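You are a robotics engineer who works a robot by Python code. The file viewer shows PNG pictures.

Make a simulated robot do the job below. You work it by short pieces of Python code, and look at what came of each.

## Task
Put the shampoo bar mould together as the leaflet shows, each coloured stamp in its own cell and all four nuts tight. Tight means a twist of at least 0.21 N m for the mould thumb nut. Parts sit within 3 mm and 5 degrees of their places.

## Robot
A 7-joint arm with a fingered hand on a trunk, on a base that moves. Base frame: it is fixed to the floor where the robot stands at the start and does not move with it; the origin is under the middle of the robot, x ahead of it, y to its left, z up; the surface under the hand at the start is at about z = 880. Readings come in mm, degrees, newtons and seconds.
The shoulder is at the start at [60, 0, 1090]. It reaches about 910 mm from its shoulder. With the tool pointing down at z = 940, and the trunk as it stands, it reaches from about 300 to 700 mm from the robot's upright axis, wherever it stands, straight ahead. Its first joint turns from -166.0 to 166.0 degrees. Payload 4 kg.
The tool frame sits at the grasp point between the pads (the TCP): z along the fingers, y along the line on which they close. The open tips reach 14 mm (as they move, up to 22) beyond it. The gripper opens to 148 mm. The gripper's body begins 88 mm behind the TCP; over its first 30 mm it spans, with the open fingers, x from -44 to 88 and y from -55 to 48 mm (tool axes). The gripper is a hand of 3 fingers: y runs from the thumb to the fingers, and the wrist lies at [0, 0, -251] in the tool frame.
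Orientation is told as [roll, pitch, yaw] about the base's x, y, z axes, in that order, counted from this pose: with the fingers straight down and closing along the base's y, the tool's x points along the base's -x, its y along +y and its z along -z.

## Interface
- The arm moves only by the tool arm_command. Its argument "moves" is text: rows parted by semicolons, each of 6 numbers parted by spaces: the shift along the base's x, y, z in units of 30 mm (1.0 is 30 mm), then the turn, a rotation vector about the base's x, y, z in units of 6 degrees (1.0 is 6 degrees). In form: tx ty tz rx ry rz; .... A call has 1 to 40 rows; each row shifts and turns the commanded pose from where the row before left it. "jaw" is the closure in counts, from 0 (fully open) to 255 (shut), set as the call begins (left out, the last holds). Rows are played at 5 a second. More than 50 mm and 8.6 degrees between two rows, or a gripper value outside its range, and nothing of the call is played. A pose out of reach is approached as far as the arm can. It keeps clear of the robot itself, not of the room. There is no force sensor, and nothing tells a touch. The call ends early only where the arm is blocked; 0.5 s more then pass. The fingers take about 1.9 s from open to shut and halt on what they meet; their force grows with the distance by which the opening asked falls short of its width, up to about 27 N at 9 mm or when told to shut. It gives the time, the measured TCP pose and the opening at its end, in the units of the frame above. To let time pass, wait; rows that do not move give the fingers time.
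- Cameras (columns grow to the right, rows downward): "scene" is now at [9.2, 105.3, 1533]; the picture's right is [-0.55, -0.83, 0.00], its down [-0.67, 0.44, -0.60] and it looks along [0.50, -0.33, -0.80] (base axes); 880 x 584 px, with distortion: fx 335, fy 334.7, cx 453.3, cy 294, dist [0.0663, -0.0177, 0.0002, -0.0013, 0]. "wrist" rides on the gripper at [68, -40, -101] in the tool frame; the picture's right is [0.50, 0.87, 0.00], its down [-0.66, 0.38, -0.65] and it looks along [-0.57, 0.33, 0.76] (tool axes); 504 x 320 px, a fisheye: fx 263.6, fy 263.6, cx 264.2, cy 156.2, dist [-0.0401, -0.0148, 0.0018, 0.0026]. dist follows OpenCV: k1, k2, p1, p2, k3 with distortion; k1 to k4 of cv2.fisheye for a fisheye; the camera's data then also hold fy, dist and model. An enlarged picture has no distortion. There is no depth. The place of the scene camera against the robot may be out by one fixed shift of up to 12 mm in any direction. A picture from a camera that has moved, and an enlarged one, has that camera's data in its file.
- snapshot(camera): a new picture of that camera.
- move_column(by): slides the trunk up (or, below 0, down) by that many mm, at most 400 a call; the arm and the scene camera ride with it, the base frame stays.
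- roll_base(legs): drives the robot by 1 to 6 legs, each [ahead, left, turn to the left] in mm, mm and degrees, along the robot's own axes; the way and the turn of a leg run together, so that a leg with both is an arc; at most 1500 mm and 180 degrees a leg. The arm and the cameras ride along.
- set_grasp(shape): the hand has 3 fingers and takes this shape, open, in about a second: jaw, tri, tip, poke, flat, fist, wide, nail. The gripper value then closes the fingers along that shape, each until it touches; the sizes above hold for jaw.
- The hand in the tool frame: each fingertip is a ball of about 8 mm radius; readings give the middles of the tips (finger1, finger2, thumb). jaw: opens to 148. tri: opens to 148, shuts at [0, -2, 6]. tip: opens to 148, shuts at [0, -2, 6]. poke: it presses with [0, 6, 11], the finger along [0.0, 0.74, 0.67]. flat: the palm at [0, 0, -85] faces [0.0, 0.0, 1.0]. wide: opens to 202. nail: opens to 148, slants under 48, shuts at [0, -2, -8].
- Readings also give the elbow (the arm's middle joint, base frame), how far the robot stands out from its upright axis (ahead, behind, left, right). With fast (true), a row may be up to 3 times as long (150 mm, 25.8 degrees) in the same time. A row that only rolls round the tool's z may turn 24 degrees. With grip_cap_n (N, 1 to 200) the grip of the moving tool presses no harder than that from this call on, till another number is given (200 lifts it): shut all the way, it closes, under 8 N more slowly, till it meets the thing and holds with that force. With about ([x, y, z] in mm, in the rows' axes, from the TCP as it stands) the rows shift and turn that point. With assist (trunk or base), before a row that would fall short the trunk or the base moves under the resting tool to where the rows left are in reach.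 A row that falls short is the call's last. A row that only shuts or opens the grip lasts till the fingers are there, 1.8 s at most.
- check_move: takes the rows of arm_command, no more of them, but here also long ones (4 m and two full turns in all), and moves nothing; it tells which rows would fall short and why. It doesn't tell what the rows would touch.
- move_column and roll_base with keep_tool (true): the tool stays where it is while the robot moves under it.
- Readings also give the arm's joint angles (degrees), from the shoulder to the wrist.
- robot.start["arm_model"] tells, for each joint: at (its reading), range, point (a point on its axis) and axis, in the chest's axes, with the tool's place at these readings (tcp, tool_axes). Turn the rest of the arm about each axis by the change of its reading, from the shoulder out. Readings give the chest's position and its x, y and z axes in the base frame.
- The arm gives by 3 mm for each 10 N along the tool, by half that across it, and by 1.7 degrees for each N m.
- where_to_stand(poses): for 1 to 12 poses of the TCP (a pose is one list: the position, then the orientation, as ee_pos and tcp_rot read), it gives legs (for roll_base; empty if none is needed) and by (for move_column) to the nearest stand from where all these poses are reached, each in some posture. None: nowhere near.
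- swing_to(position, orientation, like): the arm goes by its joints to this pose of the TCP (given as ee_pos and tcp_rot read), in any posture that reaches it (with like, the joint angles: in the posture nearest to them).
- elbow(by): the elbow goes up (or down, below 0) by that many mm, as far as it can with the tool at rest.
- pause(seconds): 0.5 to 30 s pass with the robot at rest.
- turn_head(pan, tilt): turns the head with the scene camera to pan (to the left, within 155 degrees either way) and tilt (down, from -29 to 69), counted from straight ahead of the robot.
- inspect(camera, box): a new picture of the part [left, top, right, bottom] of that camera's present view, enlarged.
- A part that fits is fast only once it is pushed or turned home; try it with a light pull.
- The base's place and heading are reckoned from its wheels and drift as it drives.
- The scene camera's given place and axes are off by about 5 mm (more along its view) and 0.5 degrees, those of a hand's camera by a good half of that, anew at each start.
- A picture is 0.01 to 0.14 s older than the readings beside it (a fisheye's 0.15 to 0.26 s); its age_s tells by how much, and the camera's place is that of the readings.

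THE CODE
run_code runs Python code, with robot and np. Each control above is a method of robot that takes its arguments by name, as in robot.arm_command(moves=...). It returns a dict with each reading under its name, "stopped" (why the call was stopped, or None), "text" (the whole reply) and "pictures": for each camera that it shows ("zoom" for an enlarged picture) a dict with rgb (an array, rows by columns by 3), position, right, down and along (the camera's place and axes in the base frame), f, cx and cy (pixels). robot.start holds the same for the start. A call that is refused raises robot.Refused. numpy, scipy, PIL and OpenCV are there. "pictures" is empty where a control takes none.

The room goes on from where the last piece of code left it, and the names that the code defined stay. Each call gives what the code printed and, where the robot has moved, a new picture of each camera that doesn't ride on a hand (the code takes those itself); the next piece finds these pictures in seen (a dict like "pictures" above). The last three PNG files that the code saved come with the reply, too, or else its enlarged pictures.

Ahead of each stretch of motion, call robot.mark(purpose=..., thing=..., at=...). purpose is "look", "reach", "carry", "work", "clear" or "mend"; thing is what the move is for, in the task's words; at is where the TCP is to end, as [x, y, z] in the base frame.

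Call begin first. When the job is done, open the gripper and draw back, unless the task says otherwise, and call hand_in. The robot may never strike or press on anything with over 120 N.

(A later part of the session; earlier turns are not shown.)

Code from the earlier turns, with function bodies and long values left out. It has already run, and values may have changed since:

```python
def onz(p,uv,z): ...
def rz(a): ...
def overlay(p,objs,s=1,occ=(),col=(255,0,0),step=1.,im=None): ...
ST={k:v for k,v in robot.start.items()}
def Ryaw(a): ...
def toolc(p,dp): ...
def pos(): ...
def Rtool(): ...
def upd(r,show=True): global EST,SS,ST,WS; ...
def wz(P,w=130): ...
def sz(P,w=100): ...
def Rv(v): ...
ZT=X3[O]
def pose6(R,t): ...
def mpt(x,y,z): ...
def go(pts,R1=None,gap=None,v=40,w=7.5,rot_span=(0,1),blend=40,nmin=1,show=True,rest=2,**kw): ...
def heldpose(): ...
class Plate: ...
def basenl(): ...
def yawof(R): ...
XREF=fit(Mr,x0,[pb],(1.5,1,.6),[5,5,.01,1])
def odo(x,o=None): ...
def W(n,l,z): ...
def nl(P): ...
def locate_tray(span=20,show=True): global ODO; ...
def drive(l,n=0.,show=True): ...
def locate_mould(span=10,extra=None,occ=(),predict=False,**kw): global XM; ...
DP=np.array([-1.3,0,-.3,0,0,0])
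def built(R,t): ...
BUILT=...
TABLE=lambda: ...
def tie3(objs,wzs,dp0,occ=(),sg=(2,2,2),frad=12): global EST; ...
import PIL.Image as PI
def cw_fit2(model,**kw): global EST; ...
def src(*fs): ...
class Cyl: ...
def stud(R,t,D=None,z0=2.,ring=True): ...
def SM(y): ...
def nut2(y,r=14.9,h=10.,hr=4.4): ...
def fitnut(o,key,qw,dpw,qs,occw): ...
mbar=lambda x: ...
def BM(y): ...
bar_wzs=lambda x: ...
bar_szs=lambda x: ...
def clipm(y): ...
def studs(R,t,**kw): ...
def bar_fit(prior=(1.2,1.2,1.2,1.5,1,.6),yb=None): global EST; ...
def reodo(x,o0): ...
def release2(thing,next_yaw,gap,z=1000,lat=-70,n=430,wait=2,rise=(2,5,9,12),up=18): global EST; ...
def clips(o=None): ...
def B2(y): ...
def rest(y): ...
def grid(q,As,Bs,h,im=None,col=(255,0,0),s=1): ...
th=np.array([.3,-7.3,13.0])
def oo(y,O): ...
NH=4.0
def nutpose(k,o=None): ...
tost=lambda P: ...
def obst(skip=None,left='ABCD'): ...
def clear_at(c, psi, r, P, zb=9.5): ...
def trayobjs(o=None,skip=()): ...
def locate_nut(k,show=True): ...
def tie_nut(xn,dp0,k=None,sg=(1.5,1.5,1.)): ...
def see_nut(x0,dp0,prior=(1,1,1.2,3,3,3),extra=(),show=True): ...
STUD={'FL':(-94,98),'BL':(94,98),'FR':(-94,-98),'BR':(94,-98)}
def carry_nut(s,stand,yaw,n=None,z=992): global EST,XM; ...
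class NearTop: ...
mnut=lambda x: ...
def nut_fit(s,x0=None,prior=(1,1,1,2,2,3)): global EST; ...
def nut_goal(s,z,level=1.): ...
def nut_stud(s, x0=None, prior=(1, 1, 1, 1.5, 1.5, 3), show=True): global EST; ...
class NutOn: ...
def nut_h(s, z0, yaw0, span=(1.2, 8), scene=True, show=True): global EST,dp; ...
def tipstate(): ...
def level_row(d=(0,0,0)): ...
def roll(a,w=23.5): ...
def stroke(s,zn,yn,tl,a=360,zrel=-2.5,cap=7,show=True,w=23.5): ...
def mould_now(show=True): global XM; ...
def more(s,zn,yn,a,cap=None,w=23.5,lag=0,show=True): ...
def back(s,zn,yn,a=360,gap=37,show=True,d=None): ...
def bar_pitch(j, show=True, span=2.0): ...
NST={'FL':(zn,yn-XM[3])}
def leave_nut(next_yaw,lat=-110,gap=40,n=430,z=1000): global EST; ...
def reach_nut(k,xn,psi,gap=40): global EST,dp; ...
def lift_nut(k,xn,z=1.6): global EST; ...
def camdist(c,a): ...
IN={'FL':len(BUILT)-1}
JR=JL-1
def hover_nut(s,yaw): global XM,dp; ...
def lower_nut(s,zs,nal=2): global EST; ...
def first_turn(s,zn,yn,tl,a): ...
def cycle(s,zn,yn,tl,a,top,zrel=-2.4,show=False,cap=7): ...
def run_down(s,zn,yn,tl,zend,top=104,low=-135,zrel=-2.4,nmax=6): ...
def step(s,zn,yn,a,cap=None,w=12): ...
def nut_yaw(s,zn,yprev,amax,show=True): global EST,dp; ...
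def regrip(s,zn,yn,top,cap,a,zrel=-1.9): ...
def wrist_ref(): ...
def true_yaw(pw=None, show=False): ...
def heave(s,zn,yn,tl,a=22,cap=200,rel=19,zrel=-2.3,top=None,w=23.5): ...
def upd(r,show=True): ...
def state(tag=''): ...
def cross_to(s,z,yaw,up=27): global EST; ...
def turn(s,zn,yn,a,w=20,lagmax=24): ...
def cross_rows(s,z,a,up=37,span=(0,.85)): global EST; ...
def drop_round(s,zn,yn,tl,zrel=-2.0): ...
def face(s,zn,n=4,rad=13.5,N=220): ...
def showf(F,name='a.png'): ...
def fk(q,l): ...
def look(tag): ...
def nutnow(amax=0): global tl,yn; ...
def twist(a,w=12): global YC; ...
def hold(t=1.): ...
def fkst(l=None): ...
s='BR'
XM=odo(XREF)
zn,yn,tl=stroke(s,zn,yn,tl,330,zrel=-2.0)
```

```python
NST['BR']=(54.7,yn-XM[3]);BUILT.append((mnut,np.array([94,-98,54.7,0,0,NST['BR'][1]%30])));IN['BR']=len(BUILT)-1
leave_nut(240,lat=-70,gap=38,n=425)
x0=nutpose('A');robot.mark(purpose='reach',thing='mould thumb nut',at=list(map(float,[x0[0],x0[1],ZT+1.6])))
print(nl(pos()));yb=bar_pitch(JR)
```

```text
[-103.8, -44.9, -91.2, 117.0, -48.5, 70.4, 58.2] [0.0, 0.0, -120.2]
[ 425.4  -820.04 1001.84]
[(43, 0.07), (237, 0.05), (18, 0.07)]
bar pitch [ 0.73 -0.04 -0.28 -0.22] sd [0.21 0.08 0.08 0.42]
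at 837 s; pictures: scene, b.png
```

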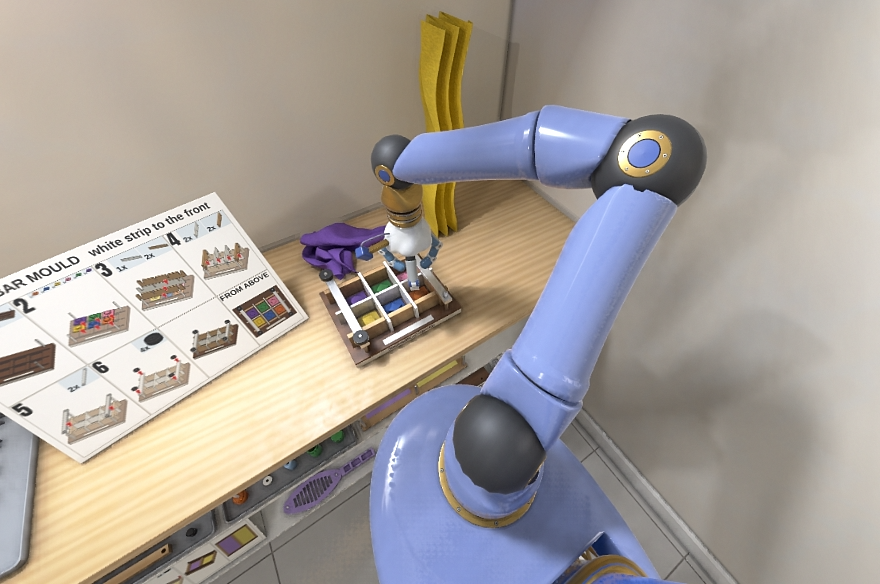

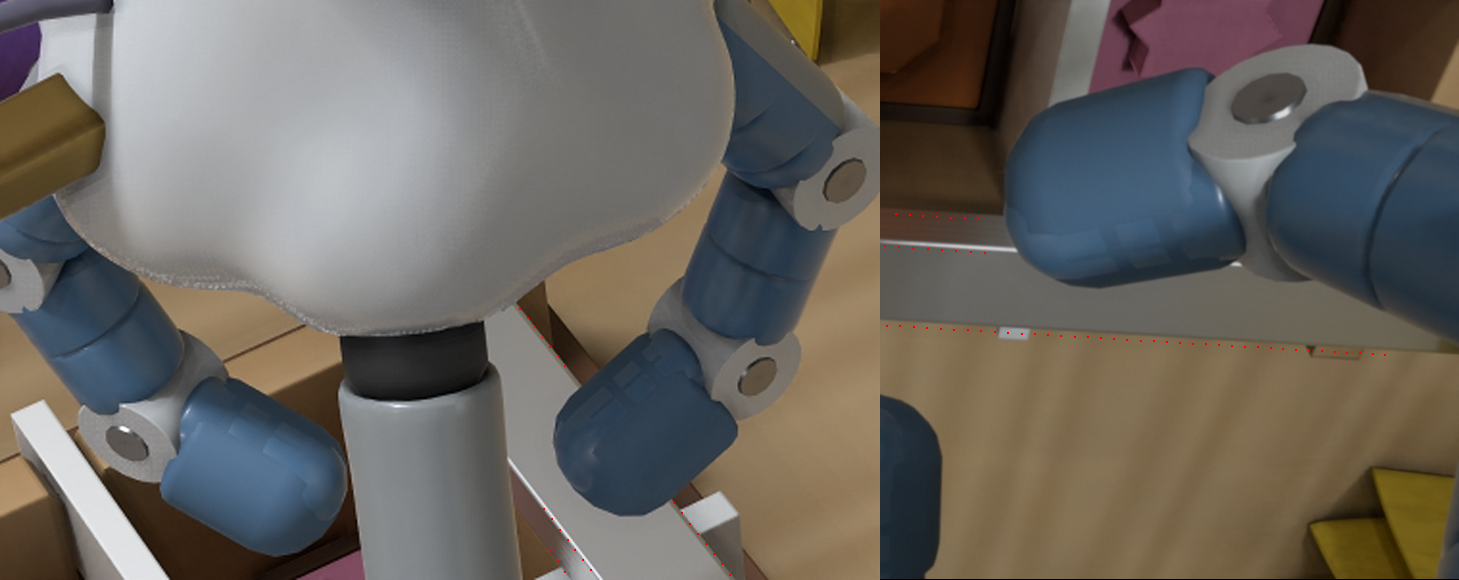

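```python
f_,r0=BUILT[JR];BARR0=r0.copy();Rl=Rv([0,.77,0])@rz(-.27);e_=np.array([80.,0,0]);BUILT[JR]=(f_,pose6(Rl,r0[:3]+[-.6,0,0]+e_-Rl@e_));print(BARR0,BUILT[JR][1])
drive(300);locate_tray(span=26);xn=locate_nut('A');print(xn,nl(xn[:3]))
P=obst('A','A');print([(round(p),round(min(clear_at(xn,p,r,P,9.6) for r in(21,25,28)),1)) for p in xn[5]+15+30*np.arange(-4,3)])
```

```text
[ -0.3 -97.4  40.7   0.    0.   -0.1] [ -0.89 -97.02  41.78   0.     0.77  -0.27]
t 843.7 pos [446.7, 167.6, 1001.1] cam [ 448.21  167.44 1002.42] rot [-0.1, -0.1, -120.4] [  -0.11    0.09 -120.37] gap 36.0 tips [[23.3, 12.4, -7.7], [-22.7, 12.8, -8.4], [-0.4, -26.9, -7.8]] 
 q [-103.8, -44.9, -91.3, 116.9, -48.4, 70.4, 58.2] base [23.8, 279.1, -5.0] chest [23.8, 279.3, 1101.3] stop None
drift [-24.47 -13.78   3.13] robot at [ 21.64 296.24] heading 0.17379088407905918
[(33, 0.1)]
fit [645.89 209.53  14.45] sd [0.12 0.11 1.98]
shift [-0.99 -0.93  5.69]
[645.89 209.53 886.36   0.     0.    14.45] [647.49 282.85 886.36]
[(-91, np.float64(2.1)), (-61, np.float64(1.9)), (-31, np.float64(-5.7)), (-1, np.float64(-6.8)), (29, np.float64(2.1)), (59, np.float64(1.9)), (89, np.float64(-5.7))]
at 844 s; pictures: scene, c.png, b.png
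```

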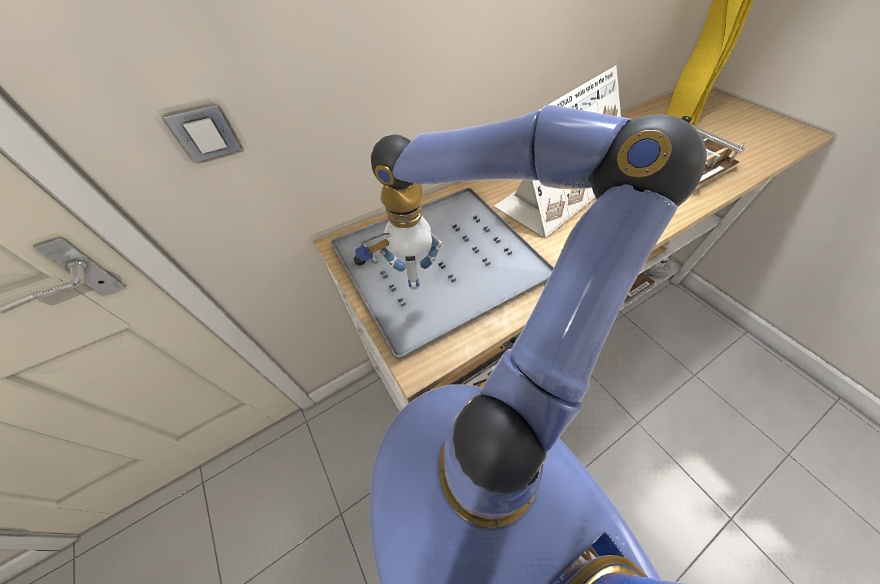

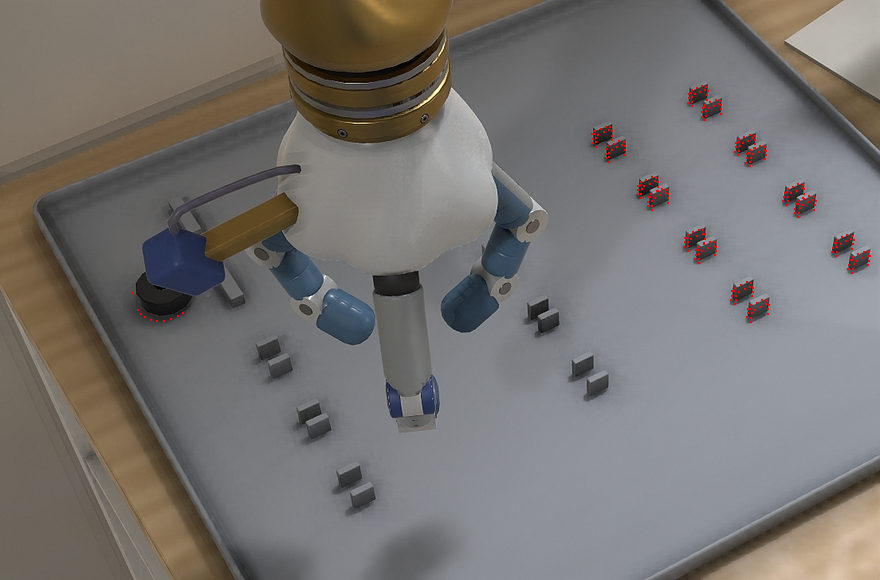

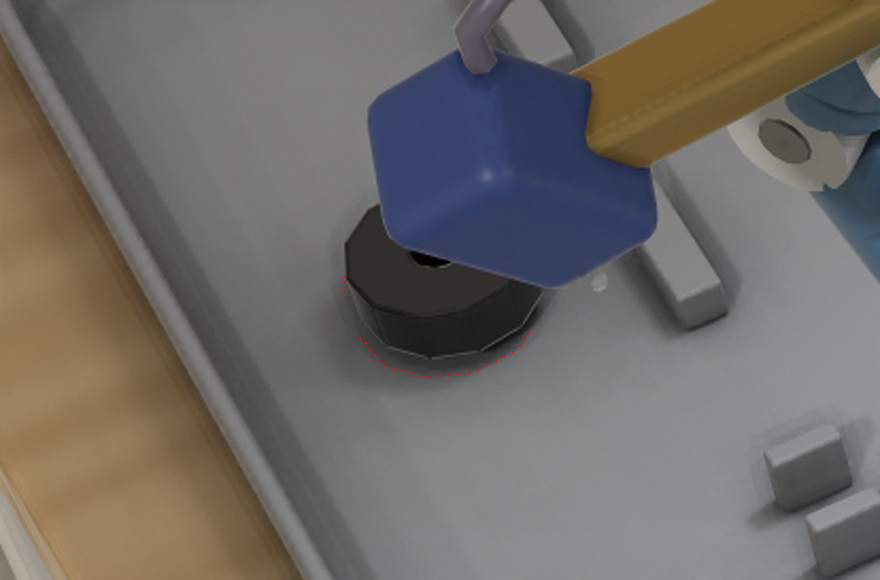

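```python
x0=nutpose('A');q=sz(x0[:3]+[0,0,5],45)
Pb=onz(q,np.array([[432,358],[484,350],[385,344],[525,322.]]),ZT+4);Pt=onz(q,np.array([[347,248],[347,277],[372,306],[424,317],[476,308.]]),ZT+13.7);Pp=np.r_[Pb,Pt][:,:2]
from scipy.optimize import least_squares
c=least_squares(lambda c:np.linalg.norm(Pp-c,axis=1)-15,xn[:2]+[2,-1]).x;ang=np.degrees(np.arctan2(*(Pp-c).T[::-1]));print(c,np.linalg.norm(Pp-c,axis=1).round(1),(ang%30).round(1))
ya=np.degrees(np.angle(np.exp(1j*np.radians(ang*12)).mean()))/12%30;xn=np.array([c[0],c[1],ZT+NH,0,0,ya]);overlay(q,mnut(xn),1,[],step=1.5).save('b.png')
print(xn,nl(xn[:3]));P=obst('A','A');print([(round(p),round(min(clear_at(xn,p,r,P,9.6) for r in(21,25,28)),1)) for p in np.r_[xn[5]+15+30*np.arange(-4,3),-80,-70]])
print([nl(p).round(0) for p in onz(q,np.array([[60,130],[170,330],[280,520.]]),ZT+8)])
```

```text
[649.36 207.2 ] [15.  15.  14.9 14.6 14.7 15.  15.2 14.9 15.2] [17.8 19.5 14.7 21.3 22.4 16.7 17.  21.4 22.7]
[649.36 207.2  886.36   0.     0.    19.32] [651.15 280.84 886.36]
[(-86, np.float64(-1.6)), (-56, np.float64(-2.5)), (-26, np.float64(-6.6)), (4, np.float64(-6.5)), (34, np.float64(-1.6)), (64, np.float64(-2.5)), (94, np.float64(-6.6)), (-80, np.float64(-2.2)), (-70, np.float64(0.9))]
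[array([715., 321., 890.]), array([664., 323., 890.]), array([618., 324., 890.])]
at 844 s; pictures: b.png
```

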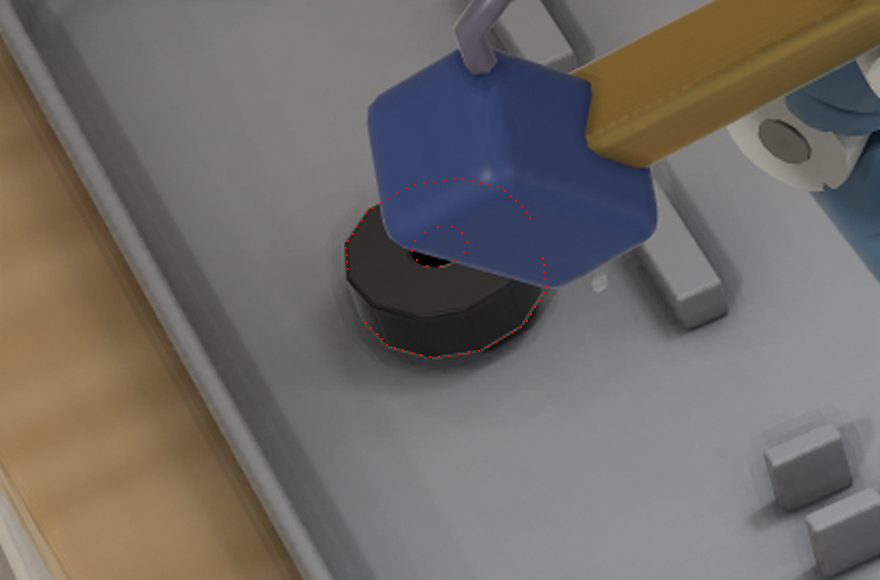

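```python
q2=sz(W(720,300,885),70);PI.fromarray(q2['rgb']).save('c.png')
print('near rest',[nl(p).round(1)[:2]-nl(xn[:3])[:2].round(1) for p in onz(q,np.array([[676,293],[722,277],[528,68],[572,52.]]),ZT+8)],'foot',[nl(p).round(1)[:2]-nl(xn[:3])[:2].round(1) for p in onz(q,np.array([[686,328],[729,313.]]),ZT)])
Po=obst('A','A');d=np.array([nl(p)[:2] for p in Po])-nl(xn[:3])[:2];m=(np.abs(d).max(1)<70);print(np.unique(d[m].round(0),axis=0).T)
```

```text
near rest [array([-24.4, -28.4]), array([-25.4, -36. ]), array([ 34.2, -29.5]), array([ 33.6, -37.1])] foot [array([-24.8, -28.3]), array([-25.7, -35.5])]
[[-30. -30. -29. -26. -26. -25. -22. -22. -21. -18. -18. -17. -14. -14. -13. -10. -10.  -9.  -6.  -6.  -5.  -2.  -2.  -1.   2.   2.   3.  29.  29.  29.  33.
   33.  33.  37.  37.  37.  41.  41.  41.  45.  45.  45.  49.  49.  49.  53.  53.  53.  57.  57.  57.  61.  61.  61.]
 [-36. -32. -28. -36. -32. -28. -36. -32. -28. -36. -32. -28. -36. -32. -28. -37. -33. -29. -37. -33. -29. -37. -33. -29. -37. -33. -29. -39. -35. -31. -39.
  -35. -31. -39. -35. -31. -39. -35. -31. -39. -35. -31. -39. -35. -31. -40. -36. -32. -40. -36. -32. -40. -36. -32.]]
at 844 s; pictures: c.png
```

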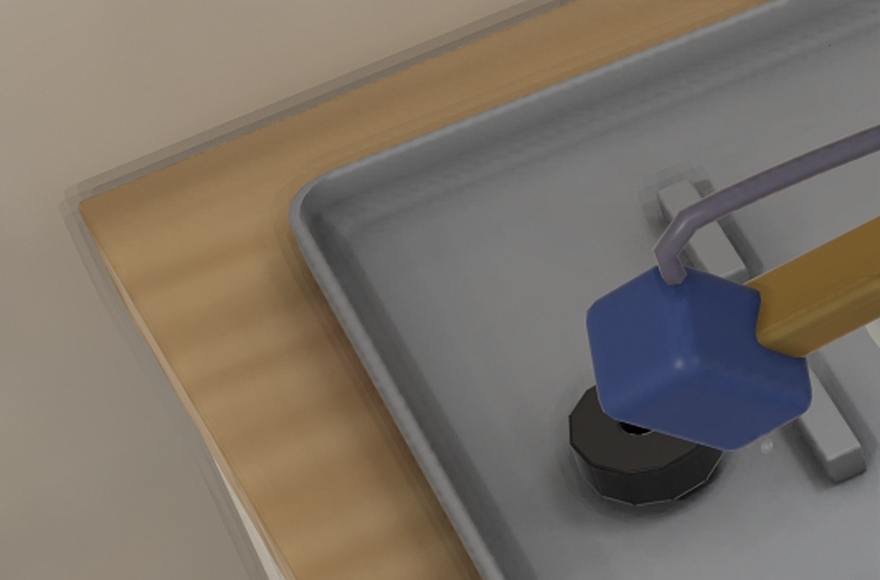

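```python
reach_nut('A',xn,-90,gap=37);print(ST['finger_gap'],tipstate())
PI.fromarray(wz(xn[:3]+[0,0,4],260)['rgb']).resize((800,800),PI.BICUBIC).save('c.png')
```

```text
t 846.9 pos [649.9, 207.4, 896.6] cam [649.35 206.05 896.56] rot [-0.1, -0.1, -90.3] [ -0.2   -0.25 -90.16] gap 36.0 tips [[23.3, 12.4, -7.7], [-22.7, 12.8, -8.4], [-0.4, -26.9, -7.8]] 
 q [-144.9, -69.6, -111.5, 73.7, -63.7, 76.8, 26.7] base [23.8, 278.9, -5.0] chest [23.8, 279.6, 1101.3] stop None
[(68, 0.05), (66, 0.08)]
hand [-1.54  0.72  0.31 -0.01 -0.01  0.01] sd [0.11 0.16 0.25]
tool [-1.54 -0.43 14.51]
axis distance to leaflet: forearm 365 hand 427 camera 508
36.0 ('r', array([26.4, 26.1, 26.9]), 'swing', array([-2. ,  0.6, -0.9]), 'z', array([-7.7, -8.4, -7.8]))
at 847 s; pictures: scene, a.png, b.png, c.png
```

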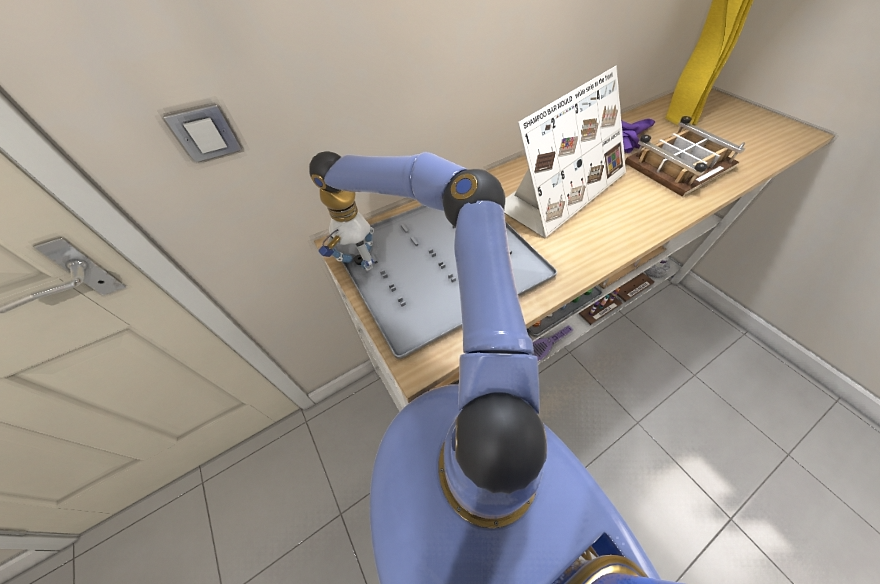

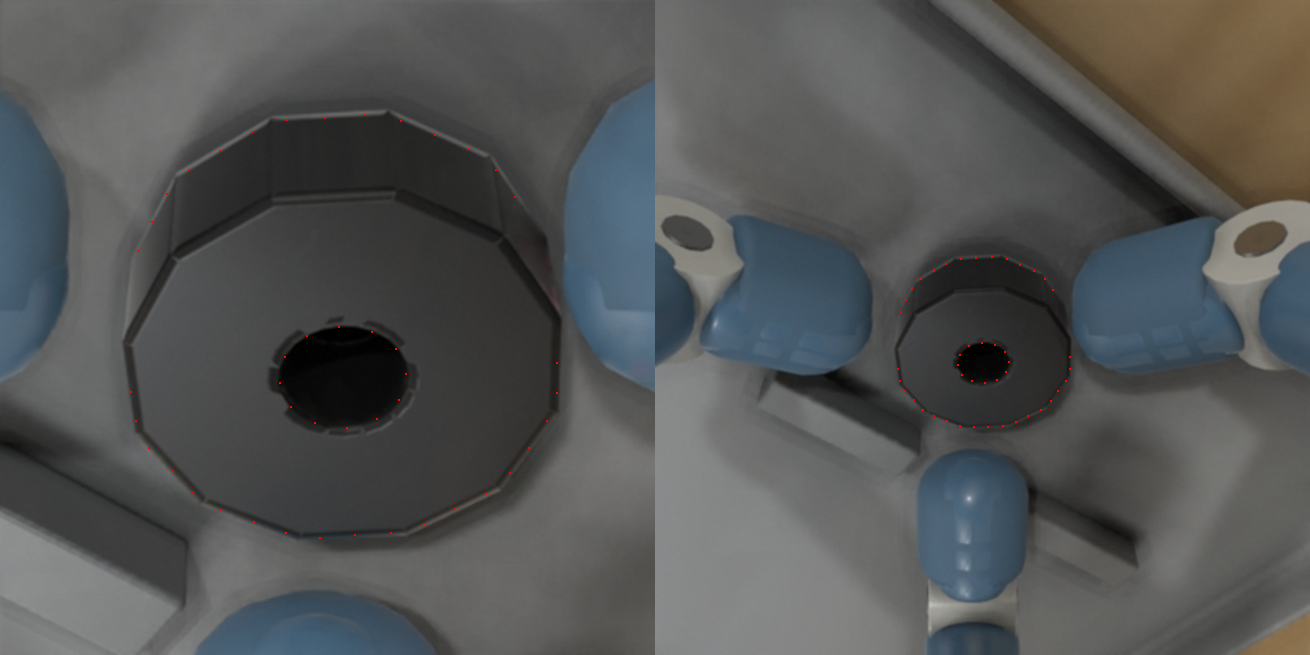

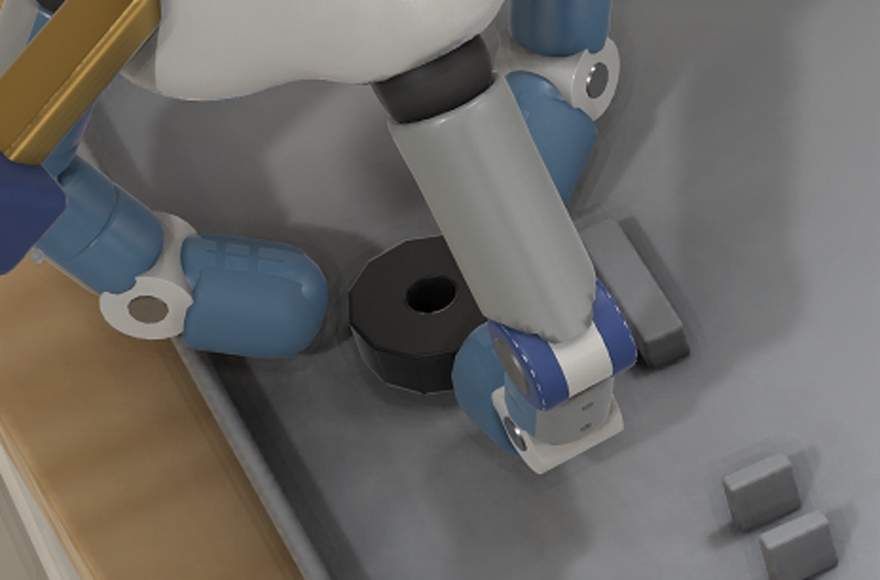

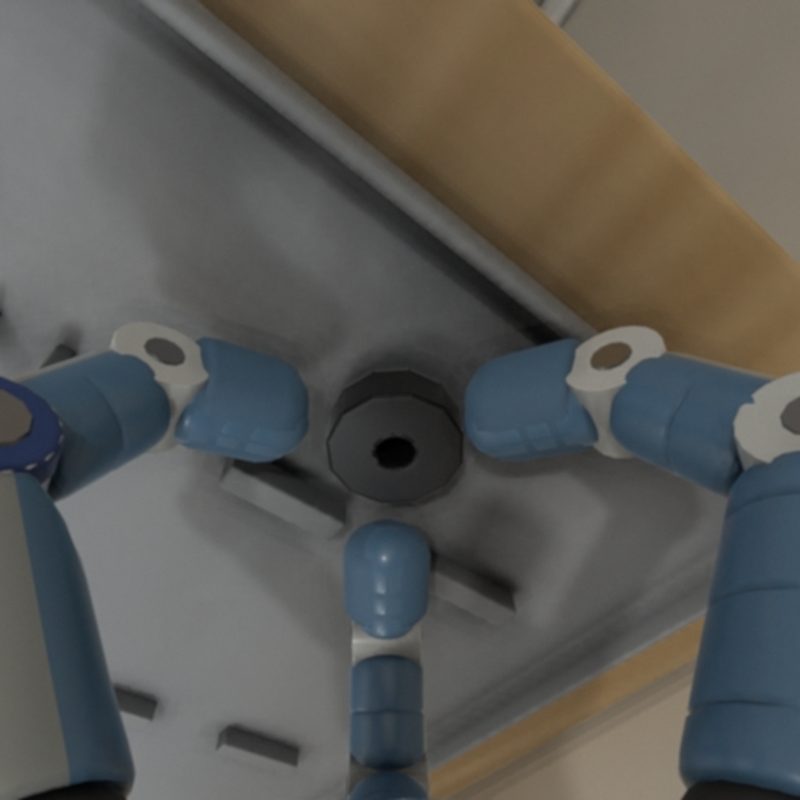

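```python
xh,dp=lift_nut('A',xn,z=2.2);print(ST['finger_gap'],tipstate(),th,xh)
```

```text
t 849.7 pos [652.0, 207.6, 887.6] cam [651.07 208.26 887.02] rot [0.6, 0.8, -90.2] [  0.49   0.61 -90.17] gap 27.4 tips [[18.8, 10.8, -10.0], [-18.1, 9.6, -9.0], [-0.5, -21.0, -9.4]] 
 q [-144.6, -70.4, -111.6, 74.0, -64.1, 75.3, 26.7] base [23.8, 278.9, -5.0] chest [23.5, 280.2, 1100.2] stop None
[[17.1, 15.7, 11.3], [3.7, -18.7, 9.9], [-19.3, 8.1, 10.2]]
t 851.5 pos [651.3, 207.8, 914.9] cam [651.23 208.19 914.14] rot [-0.1, 0.0, -90.2] [ -0.05  -0.07 -90.14] gap 26.1 tips [[19.0, 11.2, -8.5], [-17.1, 8.5, -7.5], [0.2, -20.8, -8.1]] 
 q [-144.9, -68.2, -110.5, 72.9, -62.7, 78.4, 26.2] base [23.8, 278.9, -5.0] chest [24.5, 281.2, 1100.6] stop None
[(60, 0.06), (33, 0.05)]
part [649.17 208.29 912.35  -1.51   1.07  16.71] 
hand [-1.93 -0.51  0.3  -0.01 -0.01  0.01] in tool [ 0.62 -0.14  2.08] [   2.04   -0.05 -106.83] 
tips in part [[15.9, 14.1, 11.2], [2.9, -19.6, 9.3], [-20.1, 5.4, 9.8]]
26.1 ('r', array([22.1, 19.1, 20.8]), 'swing', array([0.5, 3.6, 0.6]), 'z', array([-8.5, -7.5, -8.1])) [ 0.62 -0.14  2.08] [649.17 208.29 912.35  -1.51   1.07  16.71]
at 851 s; pictures: scene, a.png, b.png
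```

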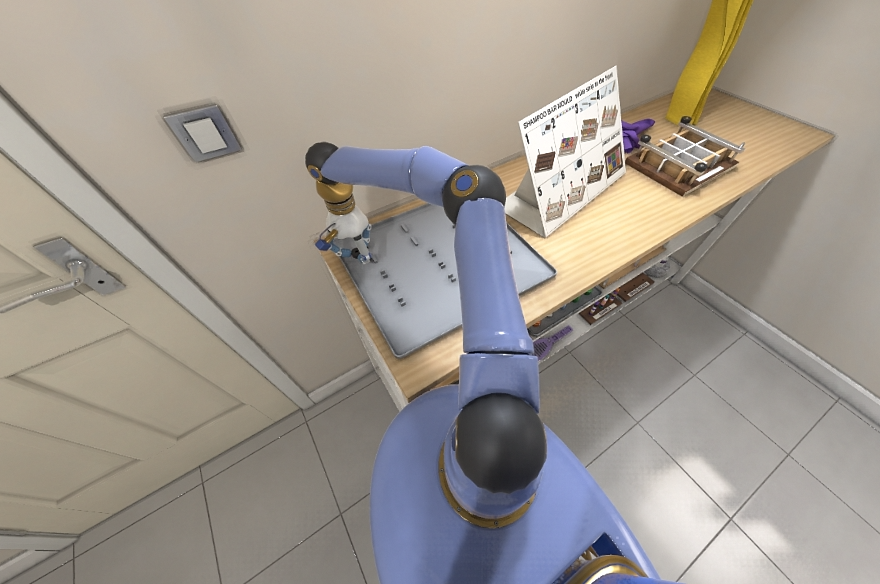

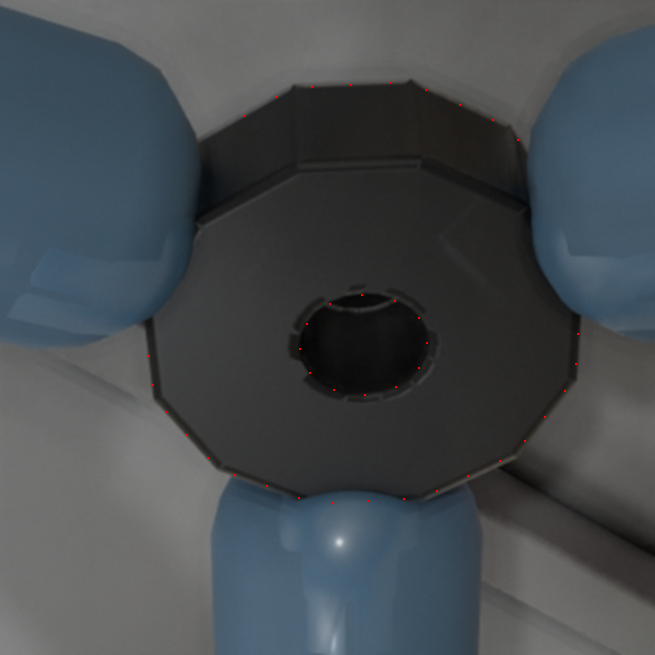

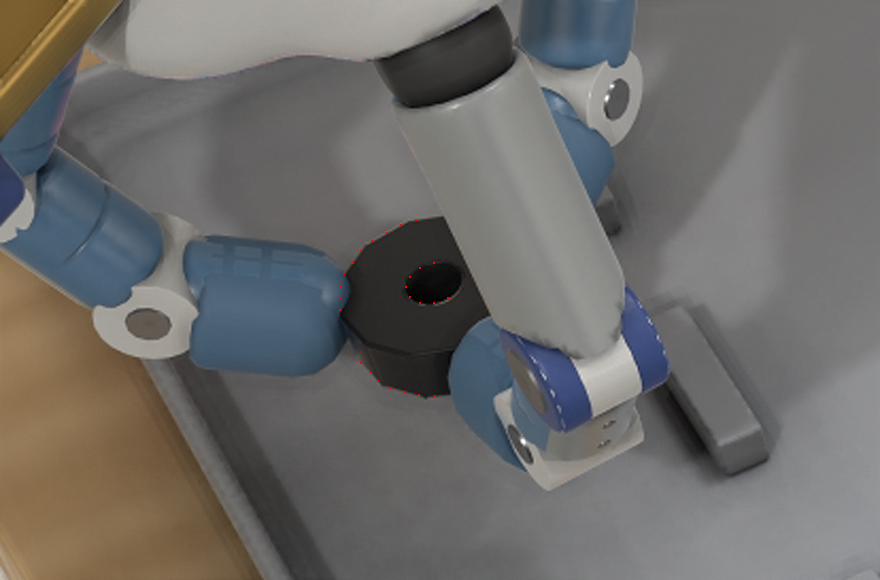

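```python
s='FR';stand=-750;XM=odo(XREF);P=mpt(*STUD[s],0);robot.mark(purpose='carry',thing='mould thumb nut',at=list(map(float,mpt(*STUD[s],66))))
n0,l0,_=nl(P);print(n0,l0);q=W(n0+20,basenl()[1]+l0-stand,992);a=ST['robot x, y, heading'][2]+85-yawof(Rtool());print(a)
go([pos()+[0,0,30],q],[0,0,a],v=28,w=8.4,blend=35,rest=0,show=False);print(ST['finger_gap'],ST['joint angles'],ST['t'])
EST=toolc(WS,DP);xh,dp=see_nut(heldpose(),DP)
```

```text
367.0140993268018 -862.945474304229
170.13123958205614
26.8 [-91.3, -67.5, -74.2, 128.2, -62.8, 87.5, -133.0] 856.6
[(59, 0.06), (54, 0.09)]
part [ 376.72  136.01  991.52   -0.02   -1.1  -173.4 ] 
hand [-0.2  -0.15  0.11  0.01  0.01 -0.  ] in tool [ 1.44 -0.79  0.84] [   0.62    0.92 -106.52] 
tips in part [[16.4, 14.3, 9.7], [4.5, -20.1, 9.9], [-20.2, 5.2, 9.9]]
at 857 s; pictures: scene, a.png, b.png
```

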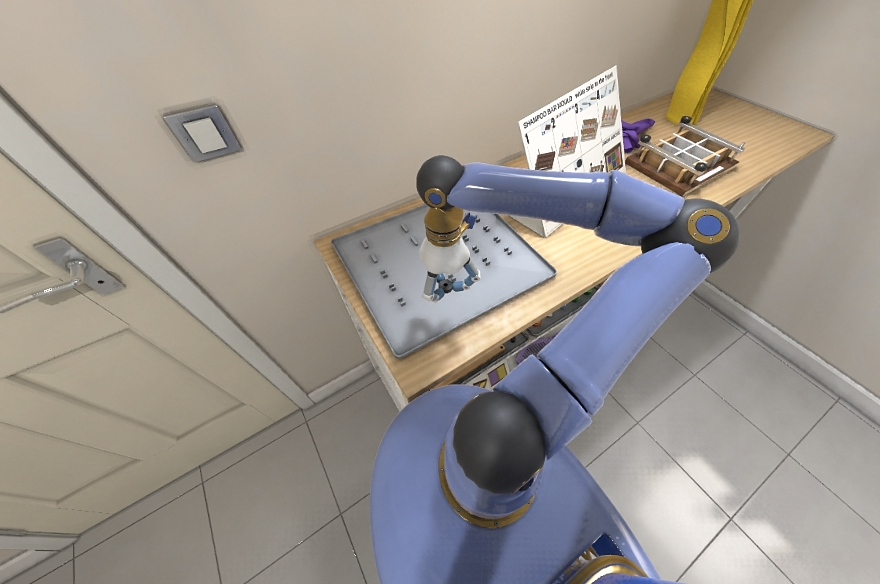

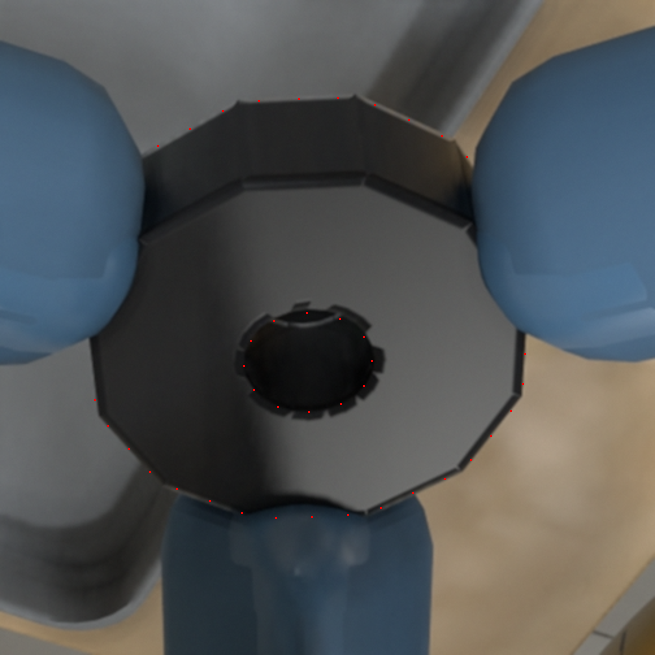

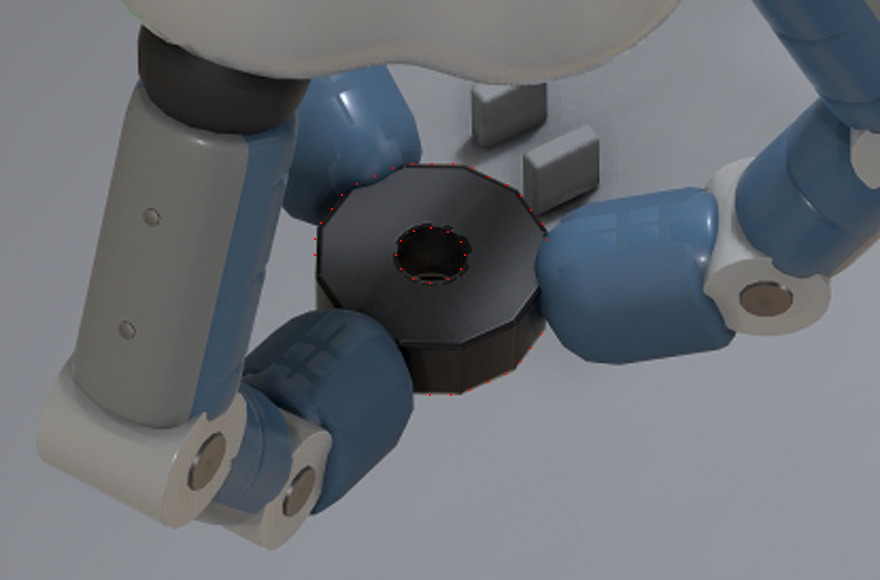

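```python
drive(stand);EST=toolc(WS,DP)
locate_mould(span=28,predict=True,occ=mnut(heldpose())+[Plate()],pockets=[],grooves=[],extra=built);EST=toolc(WS,DP)
xh,dp=see_nut(heldpose(),DP);print(XM,basenl())
```

```text
t 863.5 pos [251.8, -902.8, 990.9] cam [ 252.1  -902.09  992.28] rot [-0.1, -0.1, 80.1] [-0.06 -0.26 79.89] gap 26.6 tips [[19.2, 10.4, -8.9], [-16.6, 9.4, -8.9], [0.4, -21.4, -7.9]] 
 q [-91.3, -67.5, -74.3, 128.1, -62.8, 87.5, -132.9] base [-100.8, -758.1, -5.1] chest [-101.7, -757.9, 1101.9] stop None
mould [ 364.15 -819.85  899.65   -5.36] drift [-21.21 -14.49   2.8 ] robot at [  -8.87 -747.7 ]
[(59, 0.06), (52, 0.04)]
part [ 250.92 -902.91  990.38    2.3    -0.2  -172.83] 
hand [-1.42  0.14 -0.42 -0.    0.   -0.  ] in tool [ 0.91 -0.4   1.47] [   1.73   -1.65 -107.26] 
tips in part [[15.7, 13.9, 11.0], [4.1, -20.0, 9.7], [-20.3, 5.4, 9.4]]
[ 364.15 -819.85  899.65   -5.36] [  -8.87 -747.7 ]
at 863 s; pictures: scene, c.png, a.png, b.png
```

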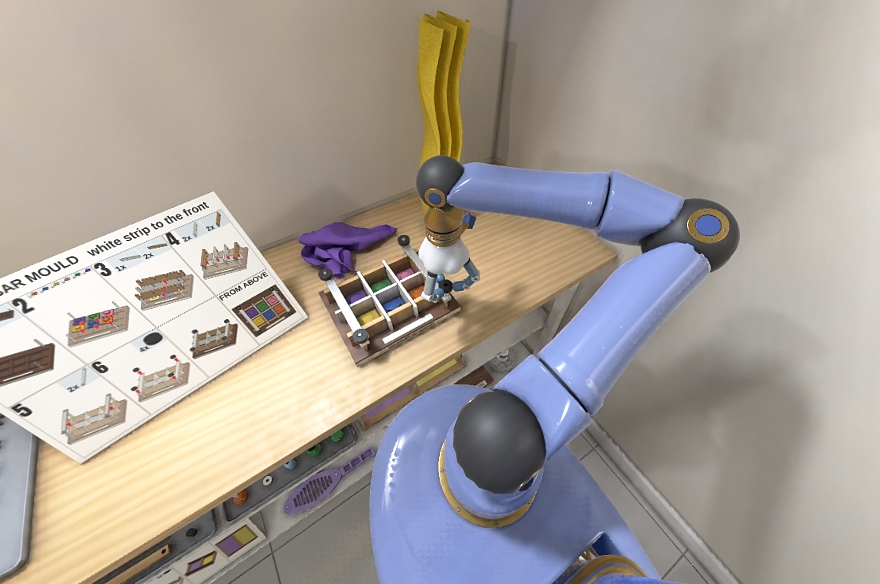

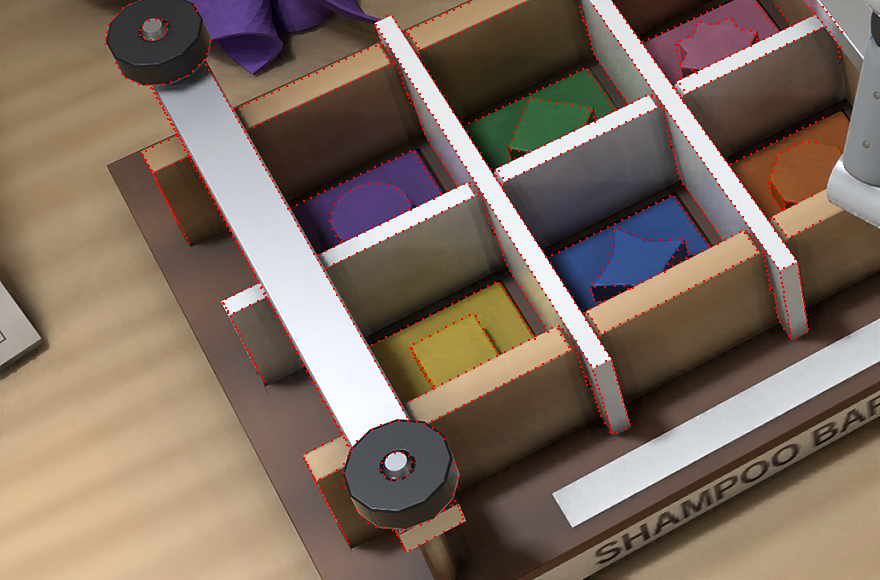

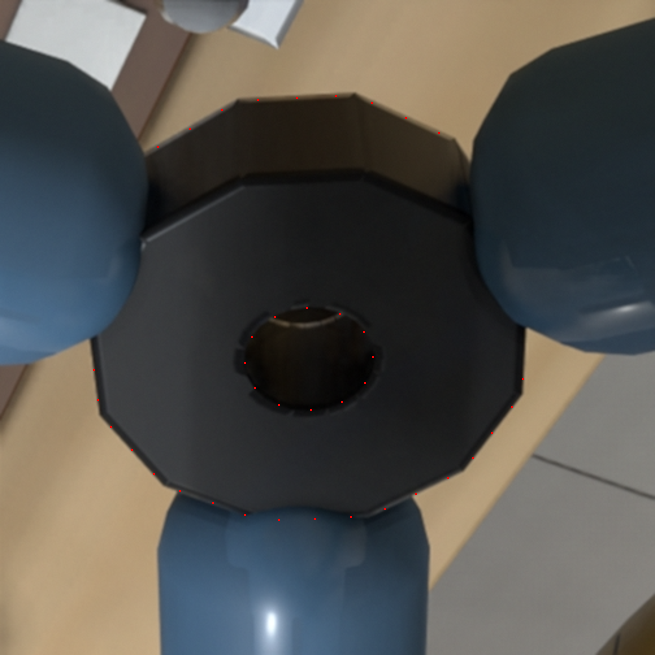

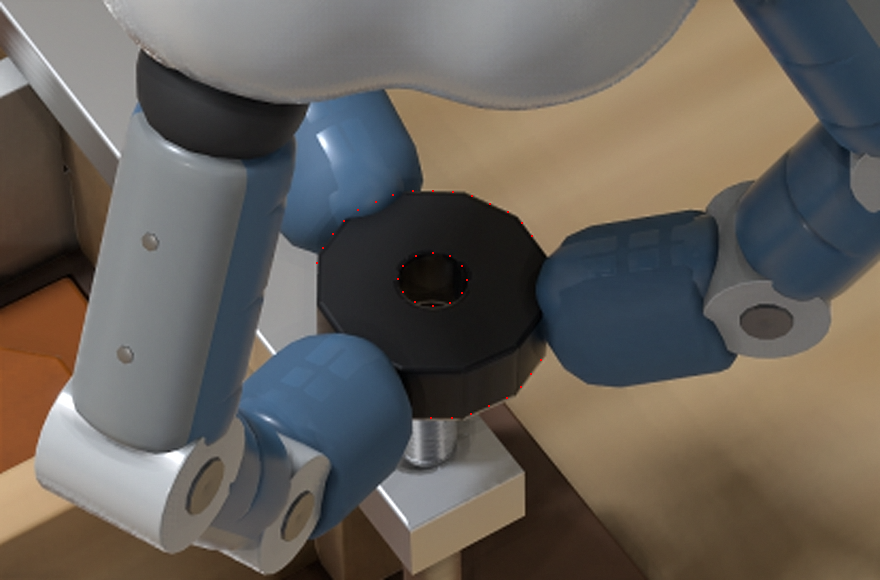

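```python
R=Ryaw(95);tg=mpt(*STUD[s],74.5)-R@th;print(tg-pos())
go([tg+[0,0,8],tg],R,v=12,w=5,blend=8,rot_span=(0,.8));xh,dp,rel=nut_fit(s);print(ST['joint angles'],xh,rel)
```

```text
[ 10.25  -5.82 -16.23]
t 865.1 pos [262.4, -908.5, 975.7] cam [ 261.09 -907.93  975.62] rot [0.0, 0.0, 95.2] [ 0.14 -0.02 95.04] gap 26.6 tips [[19.2, 10.4, -8.9], [-16.6, 9.4, -8.9], [-0.1, -20.3, -9.2]] 
 q [-92.9, -68.0, -78.1, 127.2, -65.5, 85.8, -148.6] base [-100.8, -757.9, -5.1] chest [-100.8, -759.2, 1101.8] stop None
[(50, 0.09), (341, 0.18), (159, 0.19), (2076, 0.15)]
mould [ 364.07 -819.82  899.66   -5.38] hand [-0.38  1.53  0.07 -0.38  0.08 -0.02] 
in tool [ 1.29 -0.75  0.95] [   1.45   -0.49 -107.63] 
in mould frame [ -93.82  -97.03   75.08    0.91    0.02 -151.96] ends [[-93.82, -97.03, 75.08], [-93.82, -97.03, 75.08]]
off stud [0.18 0.97]
[-92.9, -68.0, -78.1, 127.2, -65.5, 85.8, -148.6] [ 261.56 -907.63  974.74    0.91   -0.06 -157.34] [ -93.82  -97.03   75.08    0.91    0.02 -151.96]
at 865 s; pictures: scene, a.png, b.png
```

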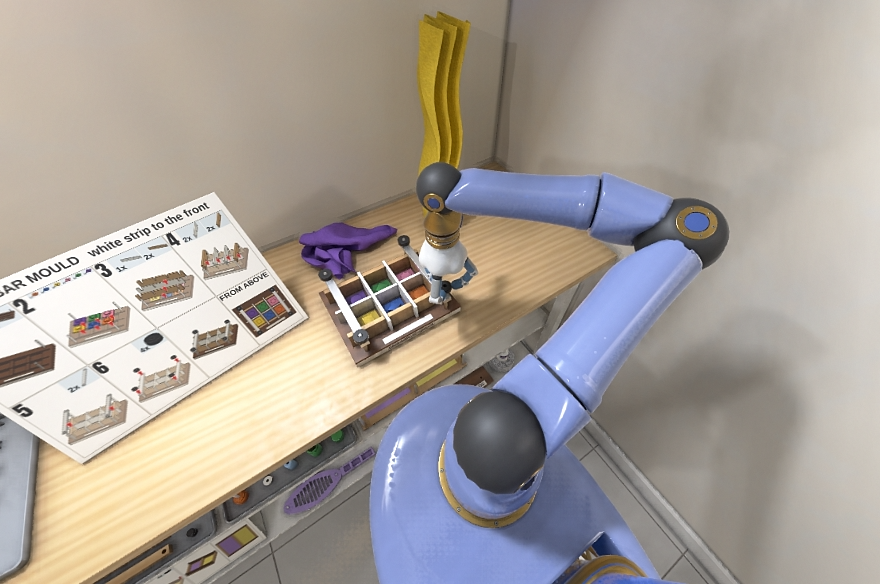

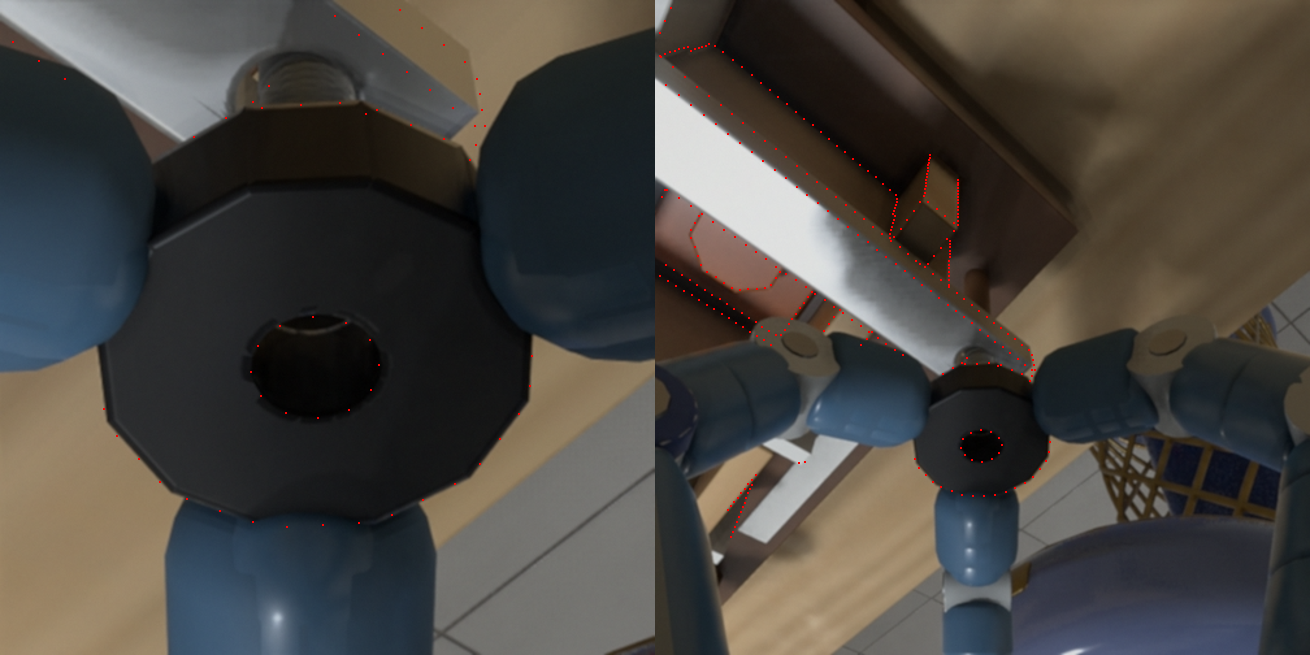

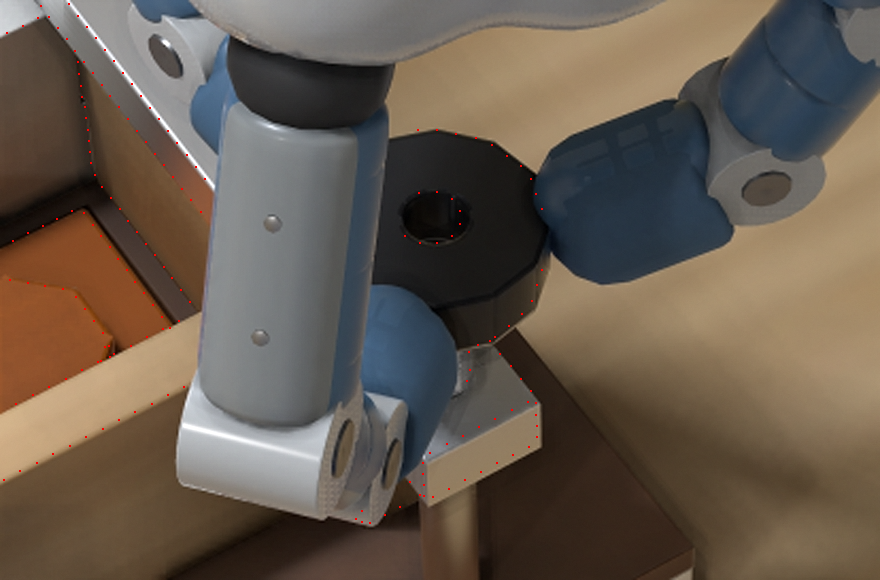

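```python
lower_nut(s,(74,72.2,70.3,68.3,66));xh,dp,rel=nut_fit(s,prior=(1,1,2,2,2,3))
```

```text
('r', array([21.5, 19.3, 20.3]), 'swing', array([-0.8, -0.8, -0.3]), 'z', array([-9.2, -8.3, -9.2]))
[(46, 0.09), (320, 0.17), (136, 0.21), (2058, 0.15)]
mould [ 364.04 -819.89  899.69   -5.38] hand [-1.09  1.16  1.15 -0.59  0.04  0.  ] 
in tool [ 0.7  -0.37  1.28] [   2.02    0.3  -106.67] 
in mould frame [ -94.38  -97.88   65.85    0.92   -1.02 -152.97] ends [[-94.38, -97.88, 65.85], [-94.38, -97.88, 65.85]]
off stud [-0.38  0.12]
at 867 s; pictures: scene, a.png, b.png
```

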